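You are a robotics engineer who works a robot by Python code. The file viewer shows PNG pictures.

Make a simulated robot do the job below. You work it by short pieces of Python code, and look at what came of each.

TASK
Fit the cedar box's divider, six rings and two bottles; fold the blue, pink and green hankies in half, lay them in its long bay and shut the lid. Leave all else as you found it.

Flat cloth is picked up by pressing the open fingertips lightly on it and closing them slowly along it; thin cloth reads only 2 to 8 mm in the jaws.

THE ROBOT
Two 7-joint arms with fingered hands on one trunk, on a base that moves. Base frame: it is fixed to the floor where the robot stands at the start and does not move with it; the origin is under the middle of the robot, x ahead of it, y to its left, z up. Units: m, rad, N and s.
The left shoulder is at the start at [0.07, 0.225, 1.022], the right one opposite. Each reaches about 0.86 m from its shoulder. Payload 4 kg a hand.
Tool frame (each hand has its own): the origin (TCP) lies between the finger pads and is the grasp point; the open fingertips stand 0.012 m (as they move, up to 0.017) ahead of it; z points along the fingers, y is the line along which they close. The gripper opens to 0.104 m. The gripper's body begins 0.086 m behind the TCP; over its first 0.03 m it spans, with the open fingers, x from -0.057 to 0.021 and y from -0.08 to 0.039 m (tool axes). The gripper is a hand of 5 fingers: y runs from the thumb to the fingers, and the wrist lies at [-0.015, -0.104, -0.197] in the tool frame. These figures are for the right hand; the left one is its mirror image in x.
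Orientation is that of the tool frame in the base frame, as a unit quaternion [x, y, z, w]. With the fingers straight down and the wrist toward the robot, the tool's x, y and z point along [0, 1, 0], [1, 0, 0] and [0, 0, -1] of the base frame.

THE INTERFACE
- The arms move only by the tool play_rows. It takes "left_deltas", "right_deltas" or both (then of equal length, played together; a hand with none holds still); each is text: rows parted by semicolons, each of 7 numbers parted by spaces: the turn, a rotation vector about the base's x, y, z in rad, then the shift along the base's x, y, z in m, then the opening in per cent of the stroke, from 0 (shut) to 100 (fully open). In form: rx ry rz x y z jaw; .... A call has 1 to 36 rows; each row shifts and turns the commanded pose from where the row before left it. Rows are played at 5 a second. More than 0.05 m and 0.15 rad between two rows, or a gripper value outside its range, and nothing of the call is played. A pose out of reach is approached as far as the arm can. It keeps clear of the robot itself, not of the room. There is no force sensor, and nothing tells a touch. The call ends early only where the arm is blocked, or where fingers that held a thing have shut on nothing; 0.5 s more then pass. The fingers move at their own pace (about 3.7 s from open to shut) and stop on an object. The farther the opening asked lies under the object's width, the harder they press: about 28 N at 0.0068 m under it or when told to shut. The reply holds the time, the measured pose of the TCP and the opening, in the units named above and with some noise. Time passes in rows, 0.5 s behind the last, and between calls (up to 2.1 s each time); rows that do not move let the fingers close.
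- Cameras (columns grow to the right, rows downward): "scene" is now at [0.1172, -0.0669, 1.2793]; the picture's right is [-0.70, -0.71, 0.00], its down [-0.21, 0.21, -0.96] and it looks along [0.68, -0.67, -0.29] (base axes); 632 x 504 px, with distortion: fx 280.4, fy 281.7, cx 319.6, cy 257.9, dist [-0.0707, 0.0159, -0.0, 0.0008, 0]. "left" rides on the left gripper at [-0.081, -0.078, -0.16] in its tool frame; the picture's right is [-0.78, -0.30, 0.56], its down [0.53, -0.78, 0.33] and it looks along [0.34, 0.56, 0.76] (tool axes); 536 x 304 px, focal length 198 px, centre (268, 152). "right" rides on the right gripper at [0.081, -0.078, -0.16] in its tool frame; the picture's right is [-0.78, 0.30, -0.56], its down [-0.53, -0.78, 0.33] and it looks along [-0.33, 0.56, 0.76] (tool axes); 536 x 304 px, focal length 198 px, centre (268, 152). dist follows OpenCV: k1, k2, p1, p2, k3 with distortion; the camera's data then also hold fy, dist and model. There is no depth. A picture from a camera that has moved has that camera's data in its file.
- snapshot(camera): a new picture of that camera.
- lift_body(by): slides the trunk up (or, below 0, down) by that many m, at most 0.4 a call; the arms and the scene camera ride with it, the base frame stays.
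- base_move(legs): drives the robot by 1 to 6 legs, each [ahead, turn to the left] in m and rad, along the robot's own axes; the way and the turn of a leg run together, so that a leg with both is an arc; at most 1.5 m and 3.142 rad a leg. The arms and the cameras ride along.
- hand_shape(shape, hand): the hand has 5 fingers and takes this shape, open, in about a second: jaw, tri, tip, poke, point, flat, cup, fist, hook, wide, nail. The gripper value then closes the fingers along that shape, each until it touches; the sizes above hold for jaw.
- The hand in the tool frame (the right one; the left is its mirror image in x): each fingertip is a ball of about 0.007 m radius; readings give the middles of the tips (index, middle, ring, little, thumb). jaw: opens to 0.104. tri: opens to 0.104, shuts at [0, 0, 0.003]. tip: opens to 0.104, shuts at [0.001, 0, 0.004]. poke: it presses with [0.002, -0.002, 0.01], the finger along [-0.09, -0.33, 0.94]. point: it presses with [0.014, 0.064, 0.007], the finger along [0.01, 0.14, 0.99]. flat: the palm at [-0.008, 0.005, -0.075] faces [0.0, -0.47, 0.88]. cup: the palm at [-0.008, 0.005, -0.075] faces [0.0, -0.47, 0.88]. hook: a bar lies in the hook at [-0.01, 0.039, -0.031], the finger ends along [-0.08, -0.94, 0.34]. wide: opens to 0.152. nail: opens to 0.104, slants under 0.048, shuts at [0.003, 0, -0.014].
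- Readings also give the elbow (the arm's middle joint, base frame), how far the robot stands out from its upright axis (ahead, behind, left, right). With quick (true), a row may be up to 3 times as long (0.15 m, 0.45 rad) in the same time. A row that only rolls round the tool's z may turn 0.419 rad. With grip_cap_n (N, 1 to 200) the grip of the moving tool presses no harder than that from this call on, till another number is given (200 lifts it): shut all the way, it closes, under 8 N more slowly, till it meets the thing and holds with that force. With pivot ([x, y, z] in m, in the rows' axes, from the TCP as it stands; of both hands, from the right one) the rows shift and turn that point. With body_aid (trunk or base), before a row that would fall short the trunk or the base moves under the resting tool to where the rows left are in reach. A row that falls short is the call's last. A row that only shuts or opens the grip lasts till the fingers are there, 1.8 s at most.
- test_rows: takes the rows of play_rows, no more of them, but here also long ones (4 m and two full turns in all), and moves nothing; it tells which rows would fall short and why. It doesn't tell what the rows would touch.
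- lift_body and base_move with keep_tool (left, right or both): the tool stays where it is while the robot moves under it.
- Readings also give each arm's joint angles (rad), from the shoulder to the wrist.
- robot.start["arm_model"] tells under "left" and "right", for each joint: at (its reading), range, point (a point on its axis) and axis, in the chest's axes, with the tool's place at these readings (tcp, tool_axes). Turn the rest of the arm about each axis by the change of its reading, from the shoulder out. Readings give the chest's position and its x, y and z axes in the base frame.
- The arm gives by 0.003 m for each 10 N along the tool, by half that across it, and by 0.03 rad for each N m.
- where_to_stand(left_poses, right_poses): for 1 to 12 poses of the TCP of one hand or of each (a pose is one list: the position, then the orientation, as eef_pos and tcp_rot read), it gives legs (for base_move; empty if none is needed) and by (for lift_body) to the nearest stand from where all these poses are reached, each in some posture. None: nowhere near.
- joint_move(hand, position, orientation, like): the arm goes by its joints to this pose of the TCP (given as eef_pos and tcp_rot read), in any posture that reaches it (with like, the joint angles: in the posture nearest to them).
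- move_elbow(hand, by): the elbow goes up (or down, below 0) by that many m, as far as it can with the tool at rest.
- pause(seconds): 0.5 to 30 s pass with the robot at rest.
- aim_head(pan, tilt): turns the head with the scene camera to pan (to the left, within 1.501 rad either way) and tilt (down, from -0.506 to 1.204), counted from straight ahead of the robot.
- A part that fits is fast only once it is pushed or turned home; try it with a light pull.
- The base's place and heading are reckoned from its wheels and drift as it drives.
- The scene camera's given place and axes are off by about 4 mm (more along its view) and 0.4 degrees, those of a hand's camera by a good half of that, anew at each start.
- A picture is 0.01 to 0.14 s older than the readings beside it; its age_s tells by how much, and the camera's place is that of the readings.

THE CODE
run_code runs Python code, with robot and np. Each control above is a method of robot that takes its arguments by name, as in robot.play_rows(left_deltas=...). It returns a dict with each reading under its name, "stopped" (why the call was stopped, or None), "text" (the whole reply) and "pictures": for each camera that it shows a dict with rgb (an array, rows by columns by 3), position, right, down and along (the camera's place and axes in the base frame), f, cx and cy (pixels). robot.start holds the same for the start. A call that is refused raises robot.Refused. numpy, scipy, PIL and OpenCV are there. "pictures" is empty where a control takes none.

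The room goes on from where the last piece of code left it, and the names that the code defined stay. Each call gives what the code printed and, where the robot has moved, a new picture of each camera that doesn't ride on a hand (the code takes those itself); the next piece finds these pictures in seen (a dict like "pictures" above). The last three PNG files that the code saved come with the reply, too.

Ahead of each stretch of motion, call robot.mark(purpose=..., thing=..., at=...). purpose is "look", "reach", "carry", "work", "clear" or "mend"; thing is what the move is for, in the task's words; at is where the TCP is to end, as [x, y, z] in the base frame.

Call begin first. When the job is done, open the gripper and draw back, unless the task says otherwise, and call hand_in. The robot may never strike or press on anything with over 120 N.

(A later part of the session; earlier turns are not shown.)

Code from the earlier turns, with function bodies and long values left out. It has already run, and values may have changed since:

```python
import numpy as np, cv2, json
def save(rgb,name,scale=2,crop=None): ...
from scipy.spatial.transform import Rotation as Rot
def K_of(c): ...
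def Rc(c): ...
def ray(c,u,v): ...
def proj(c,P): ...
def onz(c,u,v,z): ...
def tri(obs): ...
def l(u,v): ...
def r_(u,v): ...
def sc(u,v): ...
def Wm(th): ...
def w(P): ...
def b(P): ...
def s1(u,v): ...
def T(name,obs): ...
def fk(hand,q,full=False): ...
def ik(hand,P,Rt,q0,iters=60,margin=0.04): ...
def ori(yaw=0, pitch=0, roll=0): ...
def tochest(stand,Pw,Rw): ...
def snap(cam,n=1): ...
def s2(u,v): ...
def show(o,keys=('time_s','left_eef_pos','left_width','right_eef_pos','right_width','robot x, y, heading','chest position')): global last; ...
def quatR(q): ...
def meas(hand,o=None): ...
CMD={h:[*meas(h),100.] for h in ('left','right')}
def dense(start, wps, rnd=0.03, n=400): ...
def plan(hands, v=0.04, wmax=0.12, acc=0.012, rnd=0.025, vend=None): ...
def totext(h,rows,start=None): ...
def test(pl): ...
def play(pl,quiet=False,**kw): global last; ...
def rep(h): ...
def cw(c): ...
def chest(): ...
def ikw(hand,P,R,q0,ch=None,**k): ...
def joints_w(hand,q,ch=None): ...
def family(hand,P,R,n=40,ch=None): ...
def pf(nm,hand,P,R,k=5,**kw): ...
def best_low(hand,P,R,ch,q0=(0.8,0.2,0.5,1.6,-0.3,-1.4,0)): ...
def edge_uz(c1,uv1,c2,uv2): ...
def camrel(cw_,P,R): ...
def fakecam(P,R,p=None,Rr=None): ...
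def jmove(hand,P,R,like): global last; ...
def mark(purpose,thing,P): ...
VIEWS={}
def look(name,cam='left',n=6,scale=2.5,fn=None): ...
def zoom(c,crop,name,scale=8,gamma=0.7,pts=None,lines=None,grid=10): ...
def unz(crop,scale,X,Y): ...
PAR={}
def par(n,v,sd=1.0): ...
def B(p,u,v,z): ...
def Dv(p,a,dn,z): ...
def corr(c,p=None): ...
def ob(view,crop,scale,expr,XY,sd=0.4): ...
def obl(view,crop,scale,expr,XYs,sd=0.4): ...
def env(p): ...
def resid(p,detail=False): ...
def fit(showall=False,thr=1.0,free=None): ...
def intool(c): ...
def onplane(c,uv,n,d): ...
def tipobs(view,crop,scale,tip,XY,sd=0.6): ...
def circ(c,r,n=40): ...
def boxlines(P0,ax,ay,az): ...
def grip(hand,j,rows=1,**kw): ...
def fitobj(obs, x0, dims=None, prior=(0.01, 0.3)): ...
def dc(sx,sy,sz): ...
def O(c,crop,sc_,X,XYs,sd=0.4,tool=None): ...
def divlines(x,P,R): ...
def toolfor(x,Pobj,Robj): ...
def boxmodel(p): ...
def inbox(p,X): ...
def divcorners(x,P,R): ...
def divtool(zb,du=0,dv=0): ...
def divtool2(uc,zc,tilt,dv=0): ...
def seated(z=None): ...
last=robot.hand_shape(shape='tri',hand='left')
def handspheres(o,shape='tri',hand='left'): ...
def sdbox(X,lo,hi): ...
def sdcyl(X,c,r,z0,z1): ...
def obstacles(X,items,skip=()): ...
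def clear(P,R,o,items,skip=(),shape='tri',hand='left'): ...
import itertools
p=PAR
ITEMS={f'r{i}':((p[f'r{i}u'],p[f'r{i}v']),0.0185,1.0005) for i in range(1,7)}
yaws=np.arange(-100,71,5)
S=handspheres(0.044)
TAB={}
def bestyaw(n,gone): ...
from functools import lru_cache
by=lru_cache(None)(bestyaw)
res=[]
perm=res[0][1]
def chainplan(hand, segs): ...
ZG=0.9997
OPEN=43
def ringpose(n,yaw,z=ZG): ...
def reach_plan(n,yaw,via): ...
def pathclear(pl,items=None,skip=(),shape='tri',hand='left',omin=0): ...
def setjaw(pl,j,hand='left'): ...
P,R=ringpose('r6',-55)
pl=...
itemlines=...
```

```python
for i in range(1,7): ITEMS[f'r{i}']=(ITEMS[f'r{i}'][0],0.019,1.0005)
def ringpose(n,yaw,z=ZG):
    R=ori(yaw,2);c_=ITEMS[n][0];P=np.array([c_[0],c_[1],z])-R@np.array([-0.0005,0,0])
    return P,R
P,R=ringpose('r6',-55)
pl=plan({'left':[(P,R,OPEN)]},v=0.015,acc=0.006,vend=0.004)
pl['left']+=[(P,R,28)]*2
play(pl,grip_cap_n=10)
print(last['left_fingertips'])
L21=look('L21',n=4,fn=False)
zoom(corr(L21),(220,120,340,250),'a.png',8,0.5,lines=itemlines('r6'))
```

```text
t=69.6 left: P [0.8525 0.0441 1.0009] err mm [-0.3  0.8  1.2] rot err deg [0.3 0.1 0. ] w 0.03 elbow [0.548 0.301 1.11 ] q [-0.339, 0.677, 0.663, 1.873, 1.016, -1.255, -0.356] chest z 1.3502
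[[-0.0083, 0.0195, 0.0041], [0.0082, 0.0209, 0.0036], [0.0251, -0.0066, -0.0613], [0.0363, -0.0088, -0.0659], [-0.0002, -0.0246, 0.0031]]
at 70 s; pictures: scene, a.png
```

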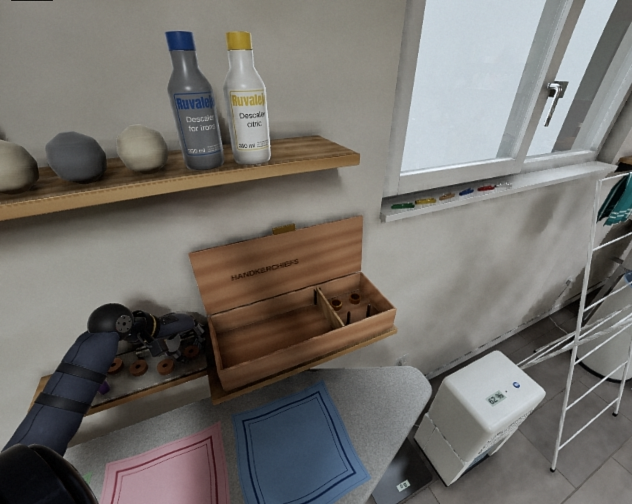

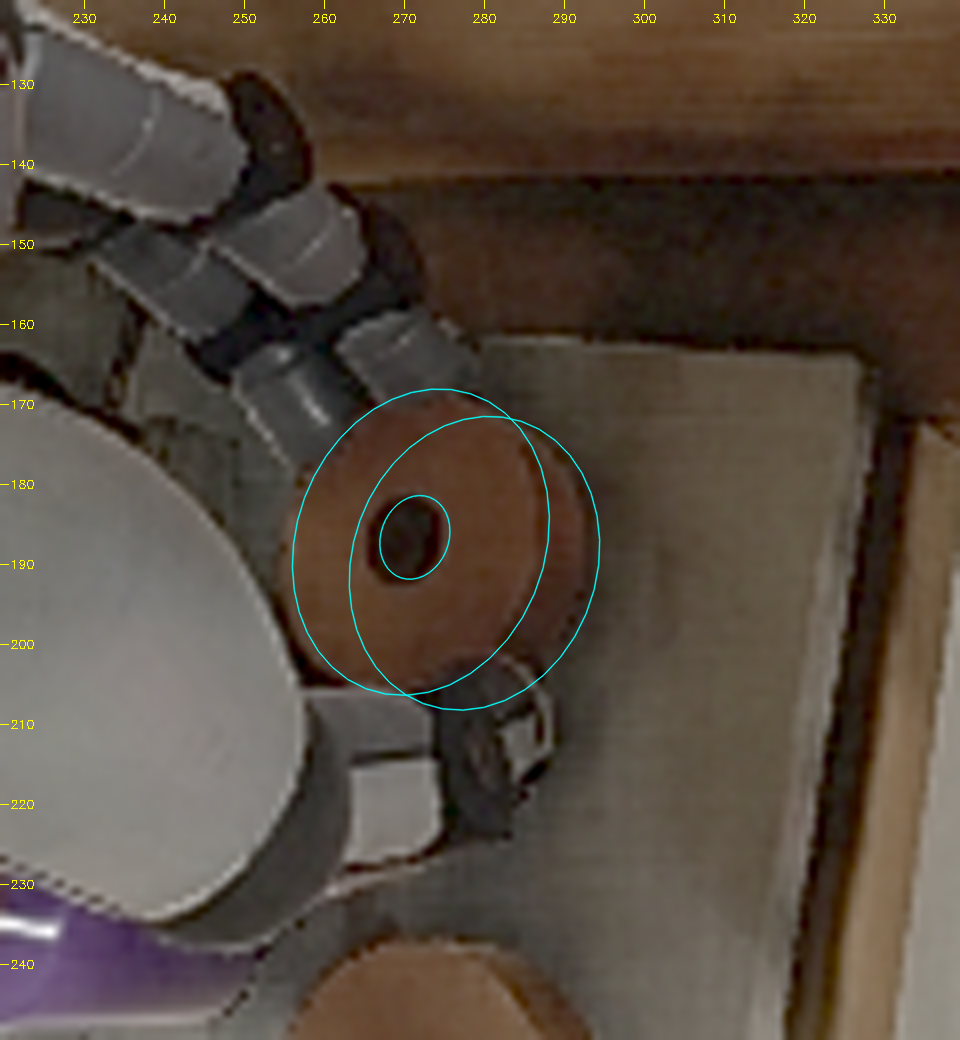

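```python
ZG=1.0008
p=PAR
PEG={k:B(p,p['up'],p['vp'+k],p['zp']) for k in '12'}
PYAW={'1':-32,'2':-27}
def carry_plan(k,zend=1.058,j=18):
    P0,R0_=CMD['left'][0].copy(),CMD['left'][1];R=ori(PYAW[k],2)
    y0=np.degrees(np.arctan2(R0_[1,1],R0_[0,1]))
    Pe=np.array([PEG[k][0],PEG[k][1],zend])-R@np.array([-0.0005,-0.001,0])
    wps=[(P0+[0,0,0.045],R0_,j),(P0+[-0.012,0,0.078],R0_,j),([0.795,min(P0[1]-0.07,0.0),1.095],ori((y0+PYAW[k])/2,2),j),([Pe[0],Pe[1]+0.06,1.09],R,j),(Pe+[0,0,0.02],R,j),(Pe,R,j)]
    return setjaw(plan({'left':wps},v=0.04,acc=0.008,vend=0.005,rnd=0.02),j),Pe,R
ring=ITEMS.pop('r6')
pl,Pe,R=carry_plan('2');o=test(pl)
if pathclear(pl,omin=0.032)>2:
    mark('carry','ring',[Pe[0],Pe[1],1.025]);play(pl)
    print(last['left_fingertips'])
    L22=look('L22',n=6,fn=False)
    zoom(corr(L22),(220,120,360,270),'a.png',8,0.5,lines=boxmodel(PAR))
    S22=look('S22','scene',4,fn=False);zoom(corr(S22),(320,260,400,335),'b.png',12,0.6)
```

```text
20 rows: every row is in reach
left fingertips at the last pose, as now bent (base frame): [[0.617, -0.663, 1.055], [0.629, -0.652, 1.056], [0.62, -0.619, 1.119], [0.627, -0.61, 1.124], [0.591, -0.626, 1.055]]
clearance [('rack', (10, 0)), ('c2', (11, 0)), ('left', (11, 0)), ('r5', (14, 0))] of 20
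t=74.0 left: P [ 0.7776 -0.4237  1.0578] err mm [ 0.1  0.4 -0.2] rot err deg [ 0.  -0.2 -0.1] w 0.0278 elbow [ 0.624 -0.069  1.161] q [0.904, 0.168, -0.593, 1.21, 0.059, -1.48, 0.857] chest z 1.3505
[[-0.0083, 0.0195, 0.0041], [0.0089, 0.0207, 0.004], [0.0248, -0.0043, -0.0645], [0.0367, -0.0053, -0.0699], [-0.0003, -0.0242, 0.0027]]
at 74 s; pictures: scene, a.png, b.png
```

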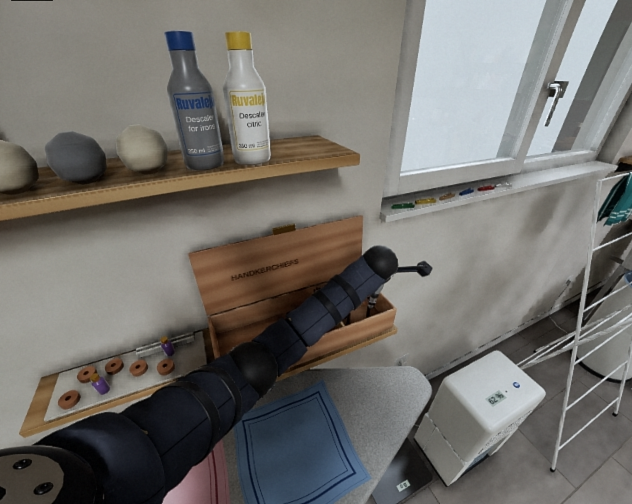

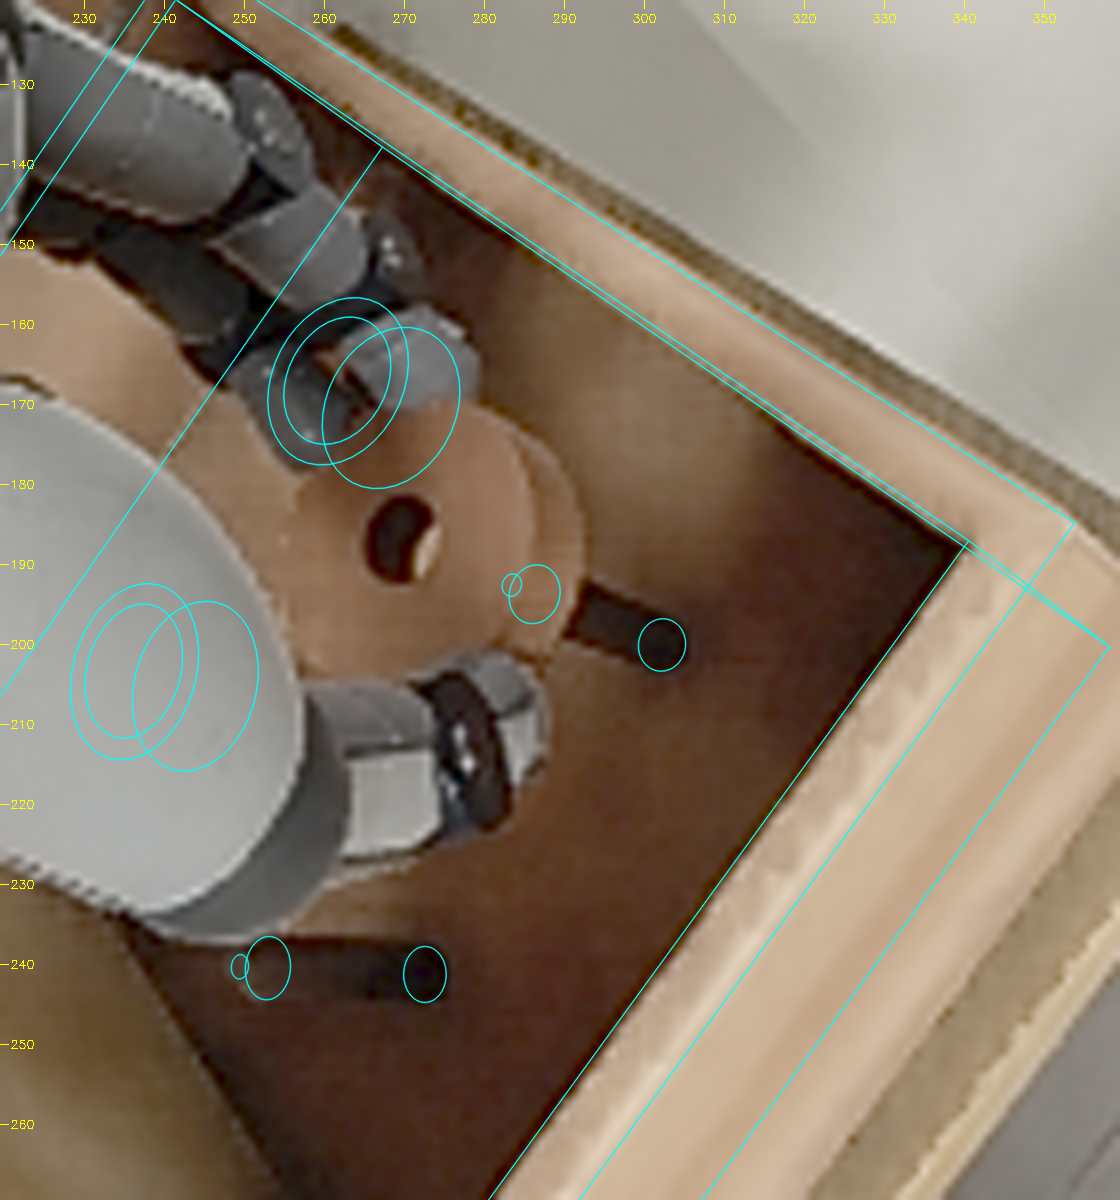

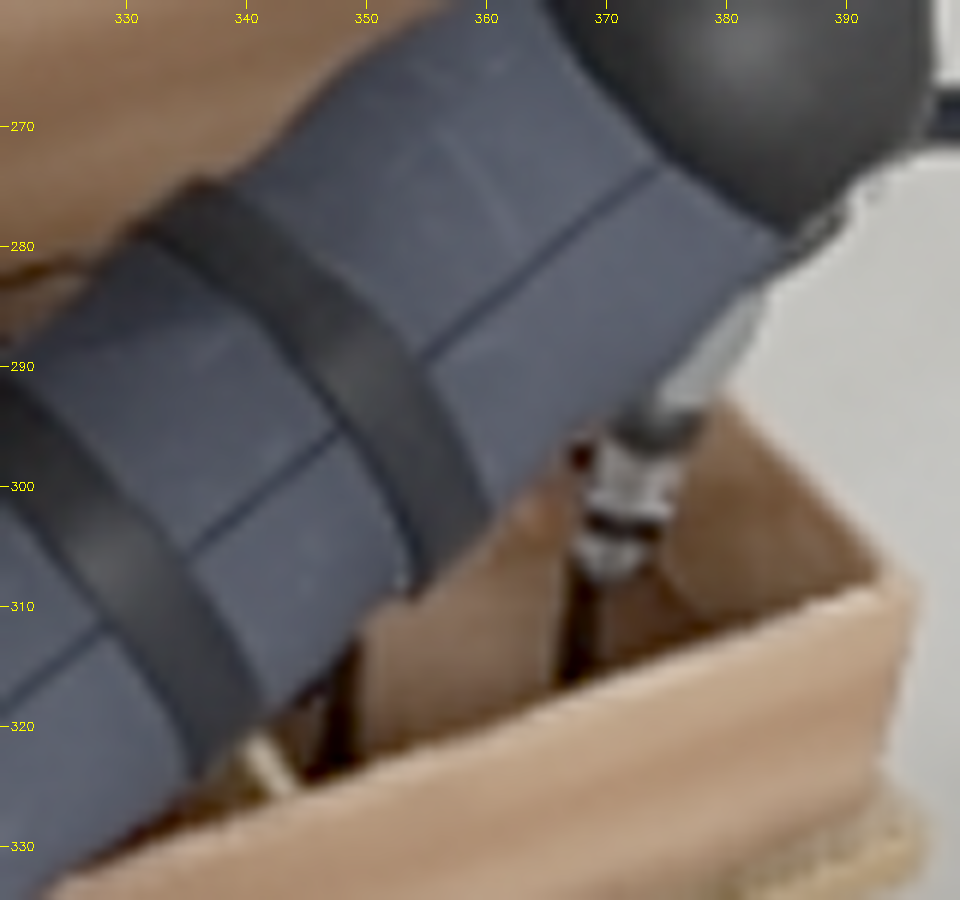

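```python
def ringintool(c,uv,zt=0.0):
    T=intool(c);n=ori(0,2).T@np.array([0,0,-1.]);return onplane(T,uv,n,zt)
h=ringintool(L22,unz((220,120),8,402,539));print(h)
def ringlines(h,P,R):
    c0=P+R@h;return [circ(c0,0.019),circ(c0,0.0052),circ(c0-[0,0,0.012],0.019)]
zoom(corr(L22),(240,150,320,230),'a.png',10,0.5,lines=ringlines(h,*L22['tool']))
def onpeg_plan(k,h,ztop):
    R=CMD['left'][1];bias=meas('left')[0]-CMD['left'][0];bias[2]=0
    f=lambda z:np.array([PEG[k][0],PEG[k][1],z])-R@h-0.5*bias
    return plan({'left':[(f(1.051),R,18),(f(ztop),R,18)]},v=0.007,acc=0.004,rnd=0.001)
pl=onpeg_plan('2',h,1.024);print(pl['left'][-1][0]-CMD['left'][0])
pathclear(pl,omin=0.032,skip=('peg2',))
mark('work','ring',pl['left'][-1][0]);play(pl)
L23=look('L23',n=4,fn=False)
zoom(corr(L23),(220,120,360,270),'b.png',7,0.5,lines=ringlines(h,*L23['tool']))
```

```text
[0.0002 0.0006 0.    ]
[-0.0018 -0.0001 -0.034 ]
clearance [('front', (4, 5)), ('right', (6, 5)), ('sock2', (27, 5)), ('peg1', (34, 5))] of 6
t=75.5 left: P [ 0.7762 -0.4239  1.0243] err mm [0.5 0.3 0.3] rot err deg [ 0.  -0.2 -0.1] w 0.0278 elbow [ 0.617 -0.064  1.15 ] q [0.862, 0.161, -0.604, 1.169, 0.035, -1.407, 0.88] chest z 1.3504
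at 76 s; pictures: scene, a.png, b.png
```

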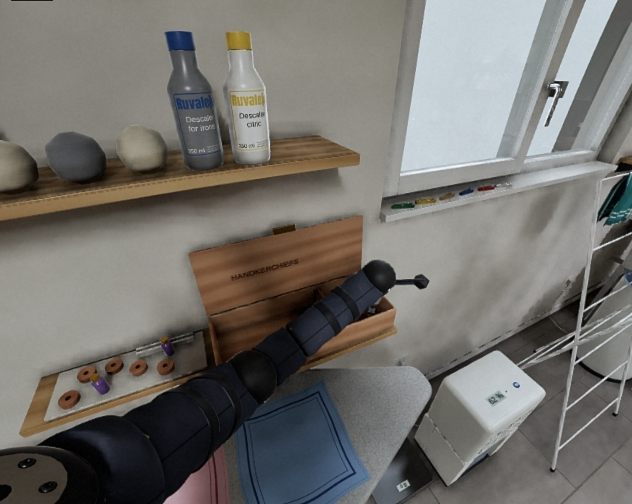

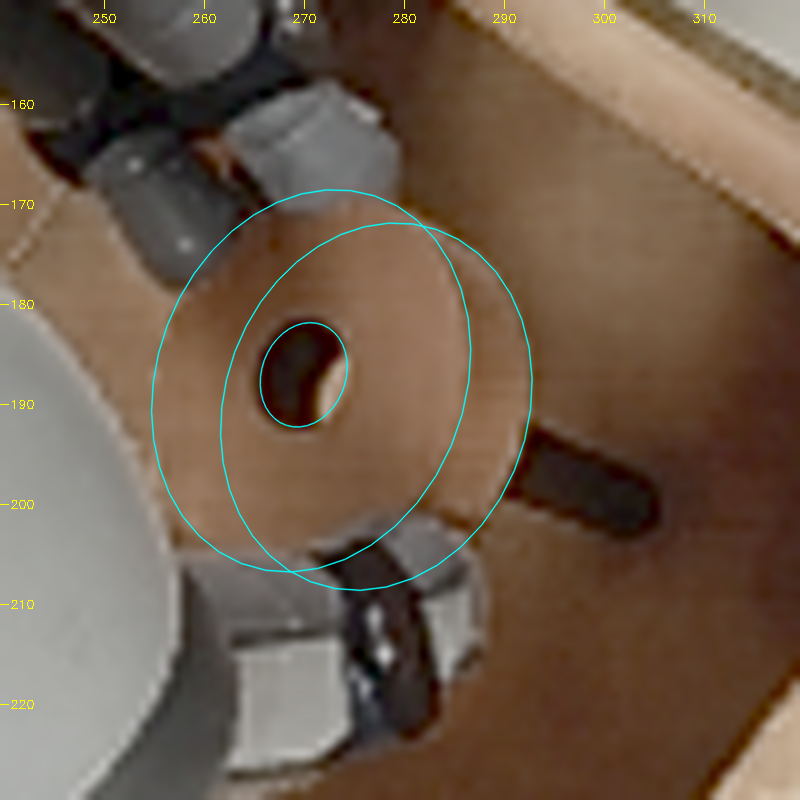

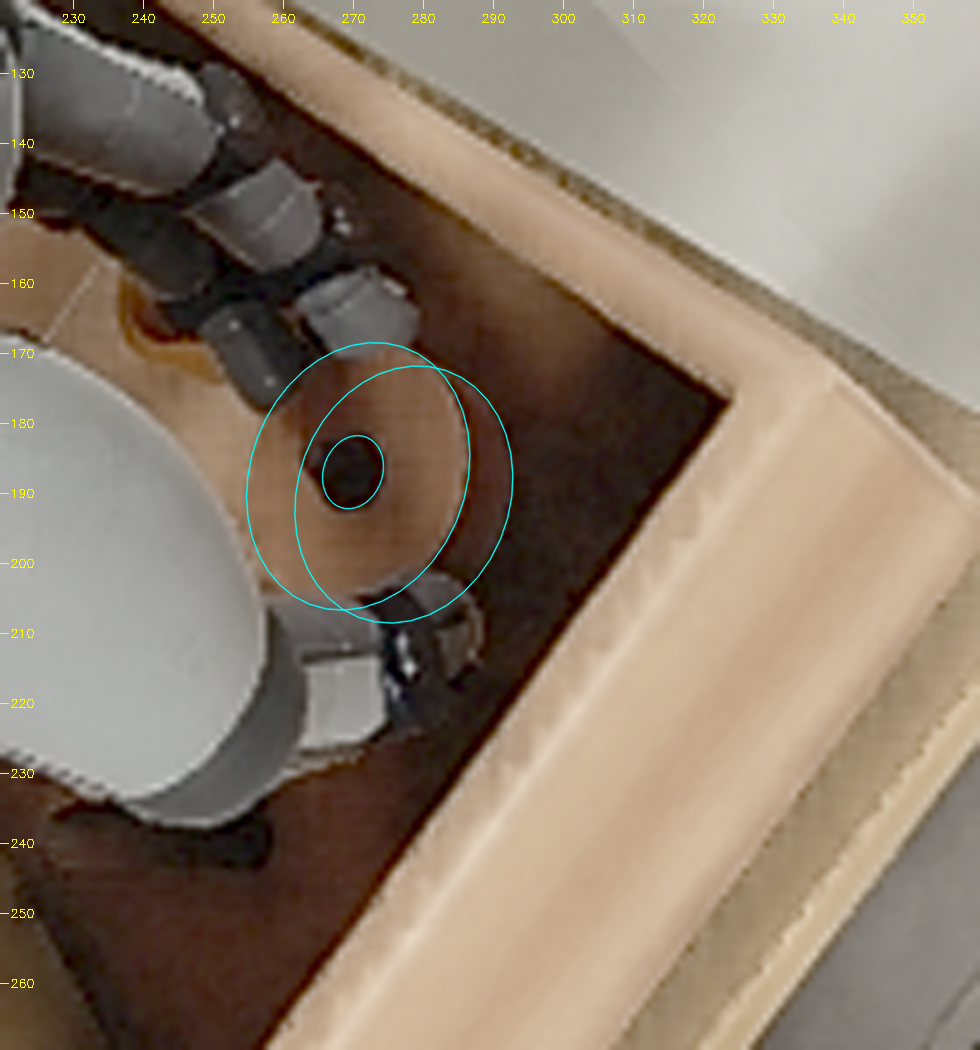

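```python
def release_rows(z,j=41):
    P,R=CMD['left'][0].copy(),CMD['left'][1]
    Pn=np.array([P[0],P[1],z]);rows=[]
    if abs(P[2]-z)>0.001: rows=plan({'left':[(Pn,R,CMD['left'][2])]},v=0.006,acc=0.004)['left']
    return {'left':rows+[(Pn,R,j)]}
def yawof(R): return np.degrees(np.arctan2(R[1,1],R[0,1]))
def toring_plan(n,yaw,zstop=None):
    P0,R0_=CMD['left'][0].copy(),CMD['left'][1];P,R=ringpose(n,yaw);y0=yawof(R0_)
    wps=[([P0[0],P0[1],1.06],R0_,OPEN),([P0[0]+0.004,P0[1]+0.03,1.092],R0_,OPEN),([0.795,-0.03,1.10],ori(y0+(yaw-y0)*0.6,2),OPEN),(P+[-0.012,-0.012,0.085],R,OPEN),(P+[0,0,0.055],R,OPEN),(P if zstop is None else P+[0,0,zstop],R,OPEN)]
    return setjaw(plan({'left':wps},v=0.045,acc=0.009,vend=0.0035,rnd=0.02),OPEN),P,R
pl=release_rows(1.015);pathclear(pl,omin=0.042,skip=('peg2',))
play(pl)
pl,P,R=toring_plan('r1',25,0.03);o=test(pl)
pathclear(pl,skip=('r1',))
```

```text
clearance [('front', (-1, 1)), ('right', (3, 1)), ('sock2', (18, 2)), ('peg1', (27, 2))] of 4
t=77.6 left: P [ 0.7762 -0.4241  1.0159] err mm [0.6 0.1 0.9] rot err deg [ 0.  -0.2 -0.1] w 0.0424 elbow [ 0.615 -0.063  1.148] q [0.853, 0.159, -0.606, 1.155, 0.03, -1.388, 0.885] chest z 1.3504
27 rows: every row is in reach
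left fingertips at the last pose, as now bent (base frame): [[0.918, 0.031, 1.027], [0.916, 0.049, 1.027], [0.877, 0.06, 1.086], [0.874, 0.072, 1.094], [0.859, 0.033, 1.026]]
clearance [('front', (0, 0)), ('right', (3, 0)), ('peg2', (18, 0)), ('sock2', (20, 0))] of 27
at 78 s; pictures: scene
```

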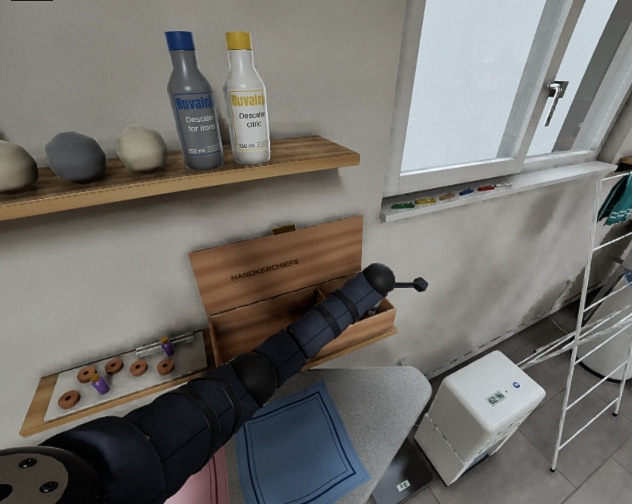

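```python
def stacklines(k,n):
    L=[]
    for i in range(1,n+1):
        z=PAR['zf']+0.012*i;L+=[circ([PEG[k][0],PEG[k][1],z],0.019)]
    return L
L24=look('L24',n=3,fn=False);zoom(corr(L24),(220,120,360,270),'a.png',6,0.45,lines=stacklines('2',1))
mark('reach','ring',P);play(pl)
L25=look('L25',n=3,fn=False);zoom(corr(L25),(200,100,380,290),'b.png',6,0.55,lines=itemlines('r1')+itemlines('r2')+itemlines('r3'))
S25=look('S25','scene',3,fn=False);zoom(corr(S25),(310,270,400,335),'c.png',10,0.6,lines=stacklines('2',1))
```

```text
t=83.4 left: P [0.8342 0.3095 1.0306] err mm [-0.1  0.7  0.9] rot err deg [ 0.1  0.  -0.1] w 0.044 elbow [0.446 0.33  1.104] q [-0.585, 0.435, 1.155, 2.04, 0.391, -1.461, 0.602] chest z 1.3513
at 83 s; pictures: scene, a.png, b.png, c.png
```

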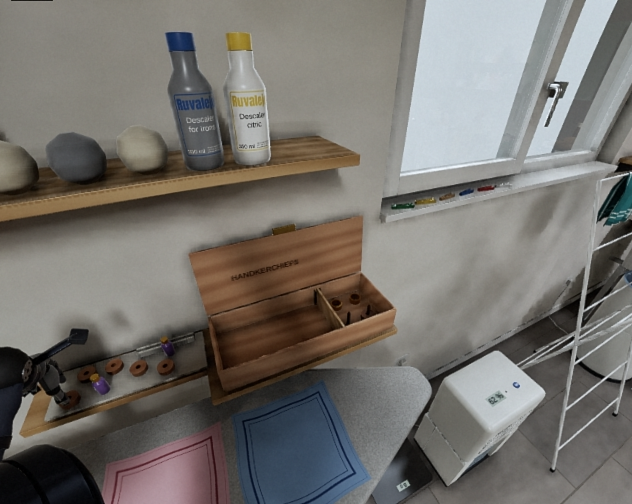

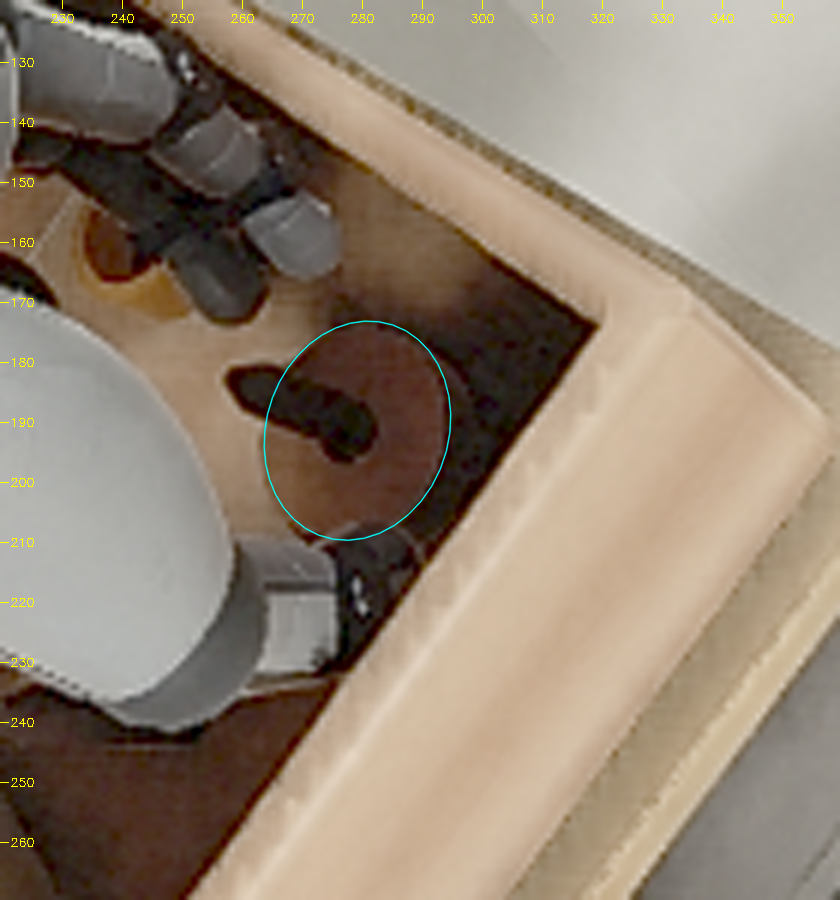

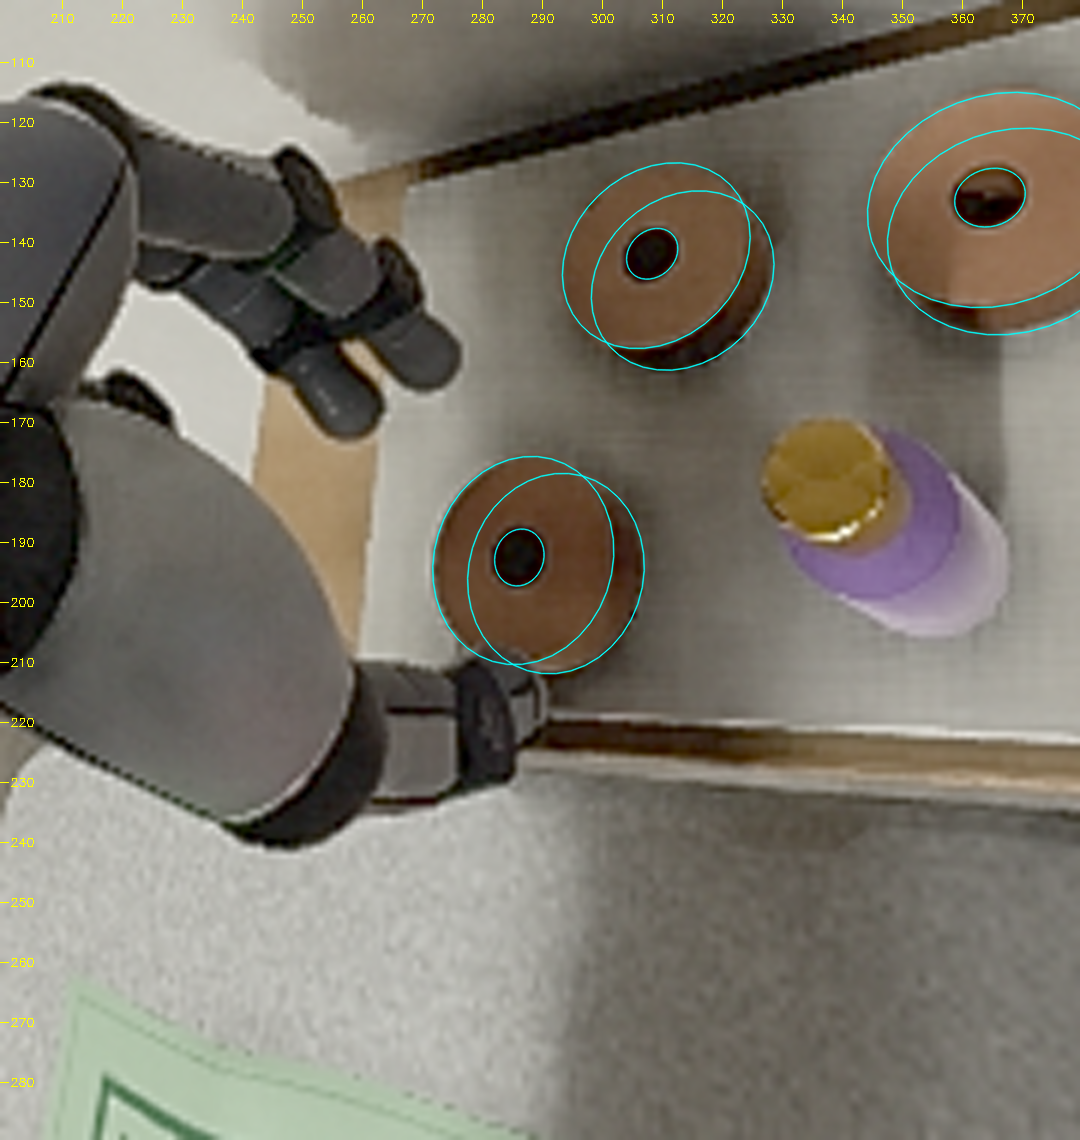

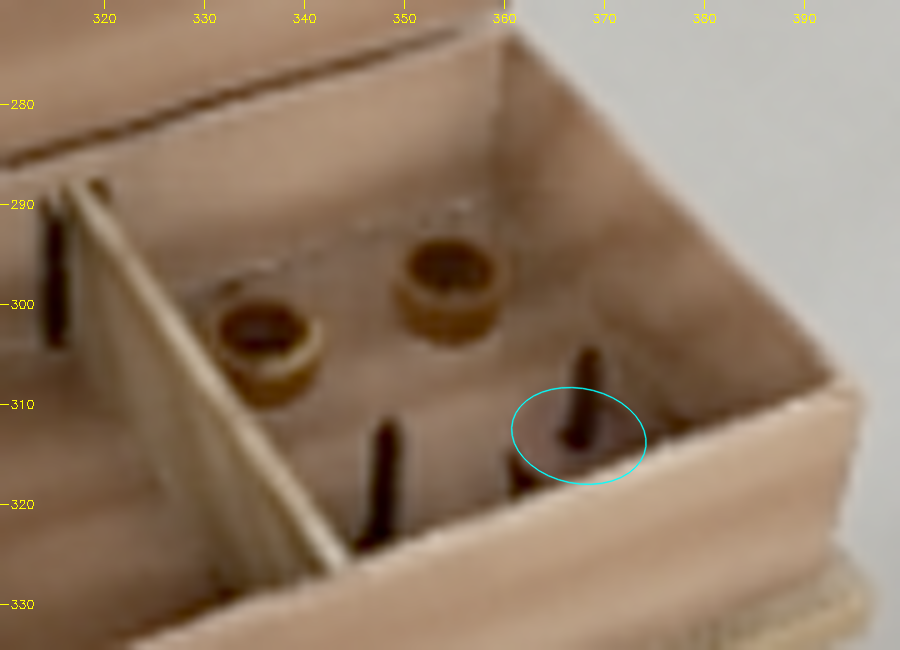

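```python
from scipy.ndimage import map_coordinates
ob('L25',(200,100),6,'(b1u,b1v,zcap)',(826,480),.4)
def findhole(c):
    T=intool(c);g=c['rgb'].astype(float).mean(2);best=None
    a=np.linspace(0,2*np.pi,32,endpoint=False);Rw=ori(0,2).T
    un=np.stack([np.cos(a),np.sin(a),0*a],1)@Rw.T
    for dx in np.arange(-0.006,0.0061,0.0002):
        for dy in np.arange(-0.006,0.0061,0.0002):
            c0=Rw@np.array([dy,dx,0]);pi_=proj(T,c0+un*0.0042);po=proj(T,c0+un*0.0064)
            I=map_coordinates(g,pi_.T[::-1],order=1);Oo=map_coordinates(g,po.T[::-1],order=1)
            s_=np.maximum(0,(Oo-I)/(Oo+I+10)).mean()
            if best is None or s_>best[0]: best=(s_,c0)
    return best
print(findhole(L22))
def grasp(n,yaw):
    P,R=ringpose(n,yaw)
    pl={'left':[]}
    if np.linalg.norm(CMD['left'][0]-P)>0.001: pl=plan({'left':[(P,R,OPEN)]},v=0.015,acc=0.006,vend=0.004)
    pl['left']+=[(P,R,20)]
    play(pl,grip_cap_n=10)
    print(last['left_fingertips'])
def carry(n,k,name):
    ITEMS.pop(n,None)
    pl,Pe,R=carry_plan(k)
    if pathclear(pl,omin=0.032)<0: raise Exception('tight')
    mark('carry','ring',[Pe[0],Pe[1],1.02]);play(pl)
    c=look(name,n=4,fn=False);s_,h=findhole(c);print('hole',s_,h)
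    zoom(corr(c),(230,130,340,260),'a.png',7,0.5,lines=ringlines(h,*c['tool'])+[circ([PEG[k][0],PEG[k][1],PAR['zp']],0.0015)])
    return s_,h
grasp('r1',25)
if 0.025<last['left_width']<0.036: s_,h=carry('r1','2','L26')
```

```text
(np.float64(0.527262480637015), array([0.0008, 0.0012, 0.    ]))
t=85.4 left: P [0.8336 0.3094 0.9999] err mm [-0.7  0.6  0.2] rot err deg [ 0.1  0.  -0.1] w 0.0356 elbow [0.435 0.321 1.096] q [-0.572, 0.389, 1.107, 1.997, 0.347, -1.379, 0.597] chest z 1.3513
[[-0.009, 0.0222, 0.0033], [0.0091, 0.0231, 0.0027], [0.0236, -0.0077, -0.0597], [0.0364, -0.0083, -0.0653], [0.0003, -0.0245, 0.002]]
clearance [('right', (15, 26)), ('r2', (17, 0)), ('front', (20, 26)), ('peg2', (20, 26))] of 27
t=91.2 left: P [ 0.7776 -0.4232  1.0589] err mm [0.2 0.9 0.9] rot err deg [ 0.2 -0.   0.2] w 0.03 elbow [ 0.624 -0.069  1.162] q [0.908, 0.166, -0.592, 1.206, 0.059, -1.485, 0.857] chest z 1.3508
hole 0.6131891063986736 [0.0008 0.003  0.0001]
at 91 s; pictures: scene, a.png
```

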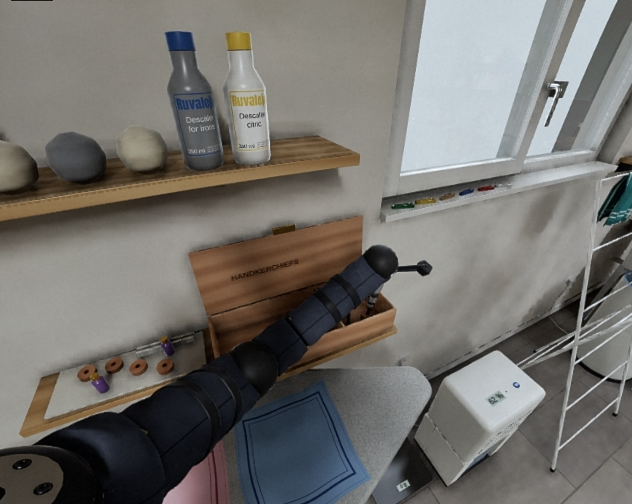

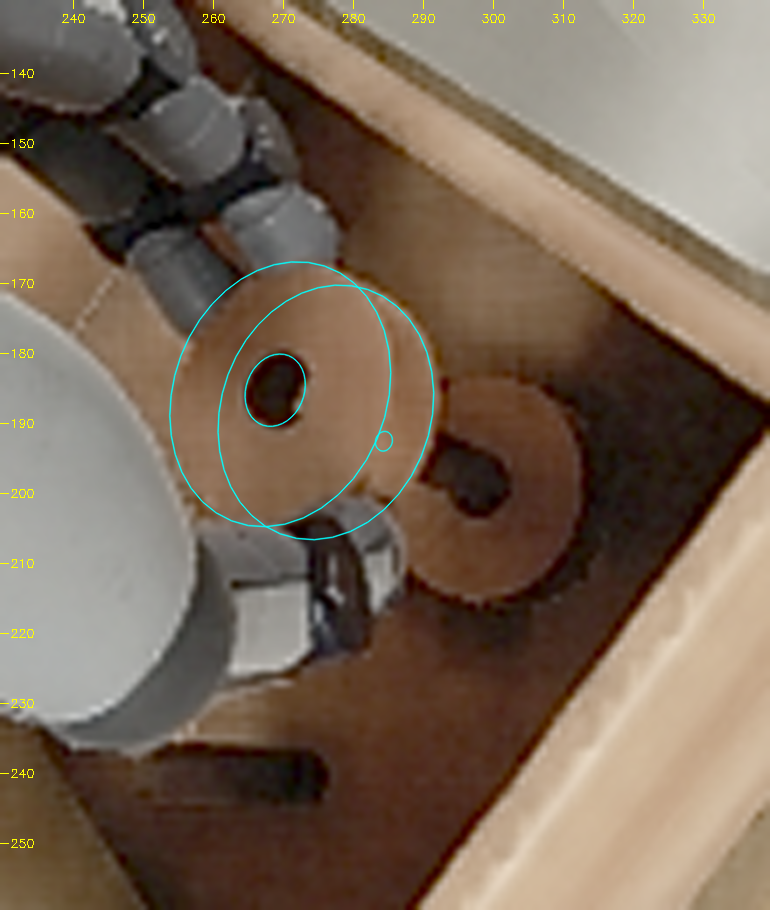

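```python
def fixh(h,zg):
    # the ring's top lies at z_tool = zg-1.0009: slide along the camera's ray
    o_=intool(L22)['position'];zt=zg-1.0009
    return o_+(h-o_)*(zt-o_[2])/(h[2]-o_[2])-np.array([0.0002,0.0002,0])
def thread(k,h,ztop,name):
    pl=onpeg_plan(k,h,ztop);mark('work','ring',pl['left'][-1][0]);play(pl)
    c=look(name,n=3,fn=False)
    zoom(corr(c),(230,130,340,260),'b.png',7,0.5,lines=ringlines(h,*c['tool']))
    s2,h2=findhole(c);print('hole after',s2,h2)
    return (meas('left')[0]-CMD['left'][0])
h1=fixh(h,0.9999);print(h1)
e=thread('2',h1,1.018,'L27')
```

```text
[ 0.      0.0022 -0.001 ]
t=92.8 left: P [ 0.775  -0.4225  1.0179] err mm [0.7 1.  1. ] rot err deg [ 0.1 -0.1  0.1] w 0.03 elbow [ 0.615 -0.063  1.148] q [0.853, 0.159, -0.604, 1.166, 0.03, -1.401, 0.887] chest z 1.3508
hole after 0.46591222069727367 [0.0002 0.002  0.0001]
at 93 s; pictures: scene, b.png
```

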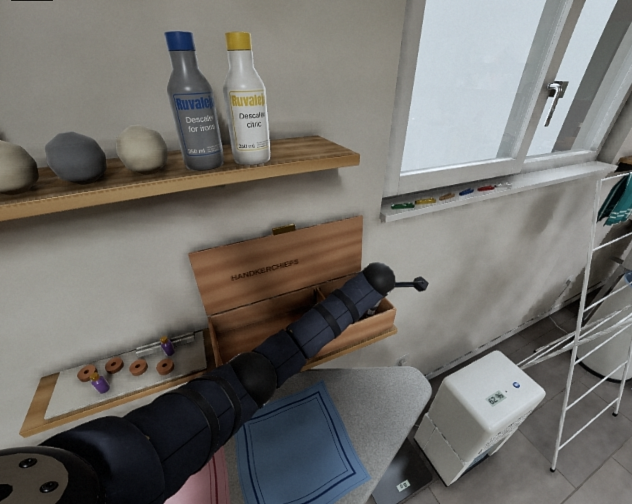

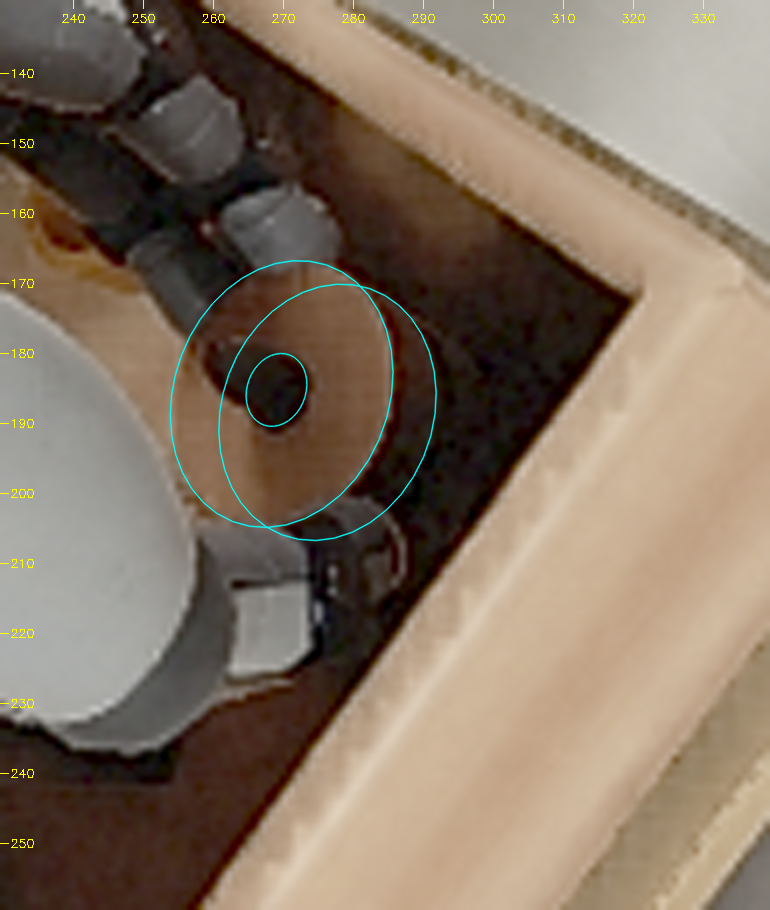

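```python
def ringpose(n,yaw,z=None):
    z=1.0003 if z is None else z
    R=ori(yaw,2);c_=ITEMS[n][0];P=np.array([c_[0],c_[1],z])-R@np.array([-0.0003,0.0005,0])
    return P,R
def release():
    play({'left':[(CMD['left'][0],CMD['left'][1],41)]},quiet=True)
def toring(n,yaw,zstop=None,minclear=1):
    pl,P,R=toring_plan(n,yaw,zstop);o=robot.test_rows(left_deltas=totext('left',pl['left'][:36]))
    print(o['text'][:200])
    if 'every row is in reach' not in o['text']: raise Exception('reach')
    keep=list(CMD['left']);CMD['left']=list(pl['left'][3]);d=pathclear({'left':pl['left'][4:]},skip=(n,));CMD['left']=keep
    if d<minclear: raise Exception('tight')
    mark('reach','ring',P);play(pl)
mark('clear','ring',CMD['left'][0]+[0,0,0.07]);release()
L28=look('L28',n=2,fn=False);zoom(corr(L28),(220,120,360,270),'a.png',5,0.45,lines=stacklines('2',2))
toring('r2',50)
L29=look('L29',n=3,fn=False);zoom(corr(L29),(200,100,380,290),'b.png',5,0.55,lines=itemlines('r2')+itemlines('r3'))
```

```text
every row is in reach
left fingertips at the last pose, as now bent (base frame): [[0.963, 0.001, 0.999], [0.953, 0.017, 0.999], [0.914, 0.011, 1.058], [0.906, 0.02, 1.063], [0.91, -0.021, 0.998]]
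clearance [('wall', (6, 18)), ('b1', (10, 22)), ('c1', (11, 22)), ('r3', (11, 22))] of 23
t=100.3 left: P [0.8904 0.2829 1.0015] err mm [0.3 0.9 1.2] rot err deg [0.  0.3 0.2] w 0.0432 elbow [0.658 0.325 1.44 ] q [0.274, 1.906, -1.194, 1.808, 0.902, -0.937, 2.297] chest z 1.3507
at 100 s; pictures: scene, a.png, b.png
```

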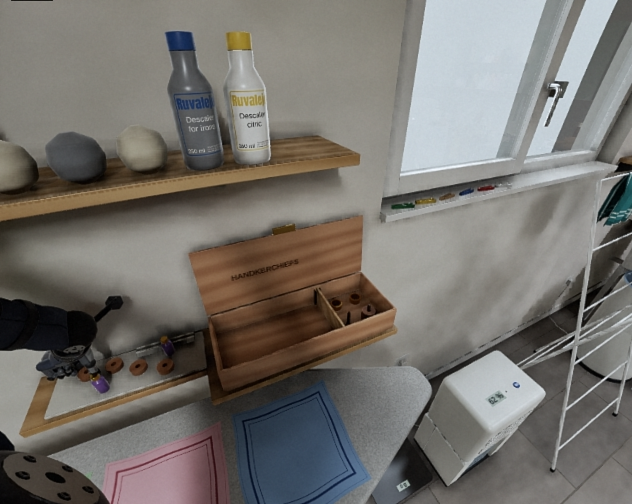

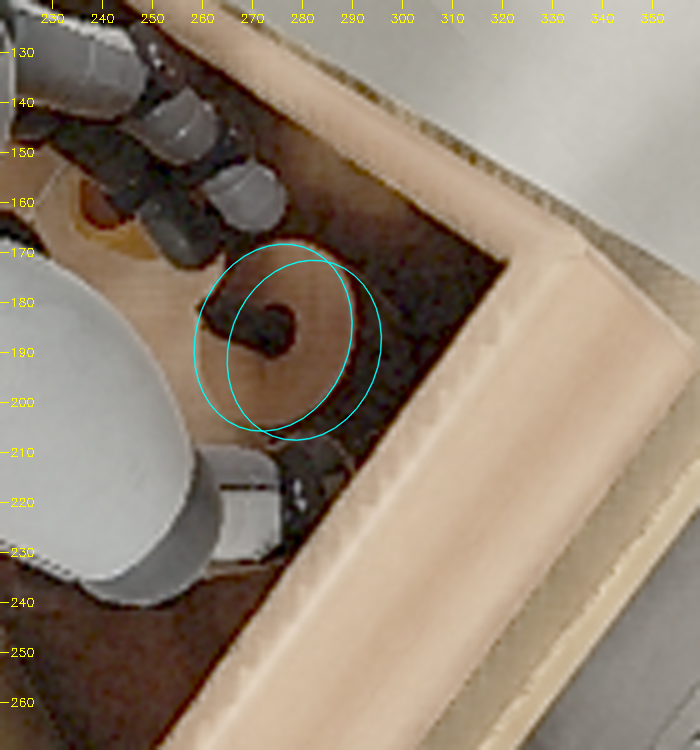

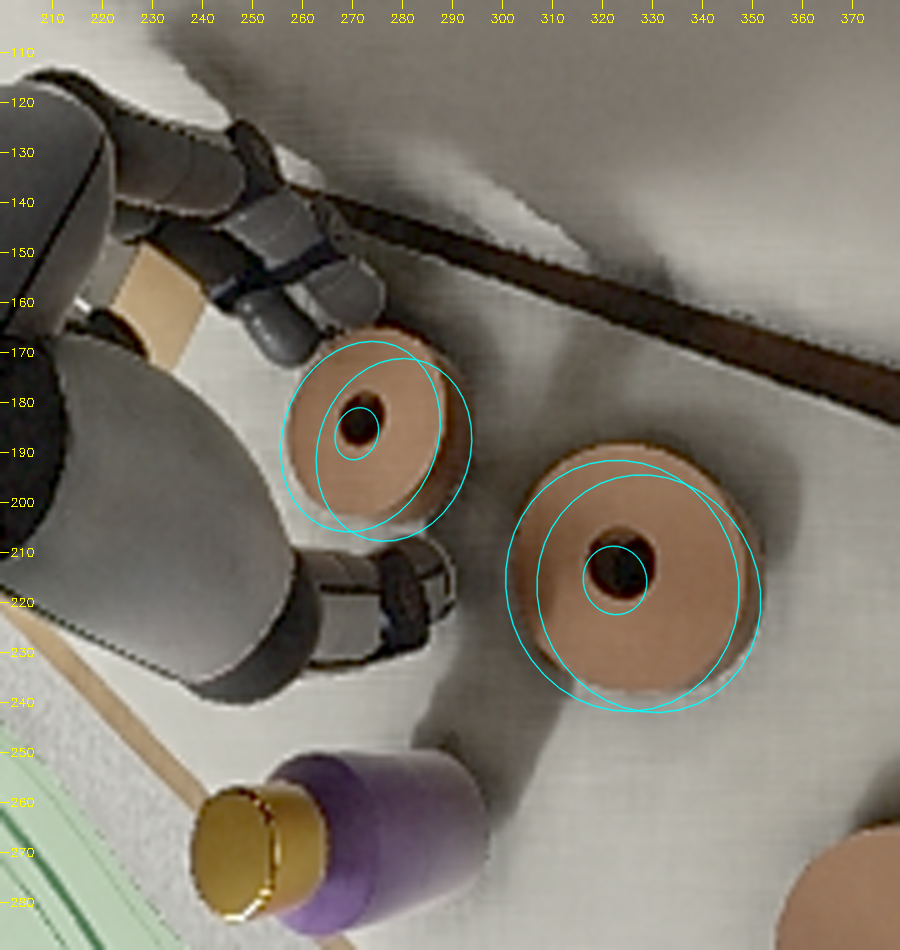

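```python
S29=look('S29','scene',6,fn=False)
def shift(a,b_,crop):
    x0,y0,x1,y1=crop;A=a['rgb'][y0:y1,x0:x1].mean(2).astype(np.float32);B_=b_['rgb'][y0:y1,x0:x1].mean(2).astype(np.float32)
    M=np.eye(2,3,dtype=np.float32);cc,M=cv2.findTransformECC(A,B_,M,cv2.MOTION_TRANSLATION,(3,100,1e-6),None,3);return np.round(M[:,2],2),round(cc,3)
for nm,cr in dict(lid=(200,215,380,290),bottles=(150,20,290,180),stones=(0,120,170,200),dehum=(420,350,550,480),ring45=(125,350,200,390),window=(480,60,620,200)).items():
    print(nm,shift(S25,S29,cr),shift(VIEWS['S7'],S25,cr))
print(S25['position'],S29['position'],S25['along'],S29['along'])
print(last['robot x, y, heading'],last['chest position'],last['chest axes'])
zoom(corr(S29),(20,290,210,420),'a.png',7,0.7,lines=sum([itemlines(n)[:2] for n in ('r2','r3','r4','r5')],[]))
c_=corr(L29)
print(onz(c_,*unz((200,100),5,362,419),1.0005),onz(c_,*unz((200,100),5,621,564),1.0005),onz(c_,*unz((200,100),5,235,854),1.042),ITEMS)
```

```text
lid (array([-0.  , -0.19], dtype=float32), 0.995) (array([0.05, 0.29], dtype=float32), 0.995)
bottles (array([-0.04, -0.48], dtype=float32), 0.997) (array([0.05, 0.6 ], dtype=float32), 0.998)
stones (array([-0.29, -0.44], dtype=float32), 0.98) (array([0.26, 0.58], dtype=float32), 0.997)
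dehum (array([ 0.08, -0.09], dtype=float32), 0.999) (array([-0.11,  0.12], dtype=float32), 0.999)
ring45 (array([ 0.14, -0.91], dtype=float32), 0.828) (array([-0.61, -1.08], dtype=float32), 0.438)
window (array([ 0.14, -0.2 ], dtype=float32), 0.996) (array([-0.1 ,  0.24], dtype=float32), 0.996)
[ 0.3143 -0.0514  1.5805] [ 0.3145 -0.0514  1.5799] [ 0.7461 -0.3541 -0.5639] [ 0.746  -0.3541 -0.564 ]
[0.1969, -0.0367, -1.209] [0.2005, -0.0379, 1.3507] [[0.3549, -0.9349, -0.0001], [0.9349, 0.3549, 0.0], [0.0001, -0.0001, 1.0]]
[0.8936 0.2823 1.0005] [0.8911 0.2238 1.0005] [0.8361 0.2407 1.042 ] {'r2': ((np.float64(0.8906239022368786), np.float64(0.28221794969815794)), 0.019, 1.0005), 'r3': ((np.float64(0.8884264876776674), np.float64(0.22385543817012557)), 0.019, 1.0005), 'r4': ((np.float64(0.8594225935781685), np.float64(0.16731474058594598)), 0.019, 1.0005), 'r5': ((np.float64(0.8360947151653735), np.float64(0.10663337783364485)), 0.019, 1.0005), 'b1': ((np.float64(0.8321098346511688), np.float64(0.2401493773023559)), 0.011, 1.03), 'b2': ((np.float64(0.8802821780251634), np.float64(0.0955202512617279)), 0.011, 1.03), 'c1': ((np.float64(0.8321098346511688), np.float64(0.2401493773023559)), 0.0075, 1.042), 'c2': ((np.float64(0.8802821780251634), np.float64(0.0955202512617279)), 0.0075, 1.042)}
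at 100 s; pictures: a.png
```

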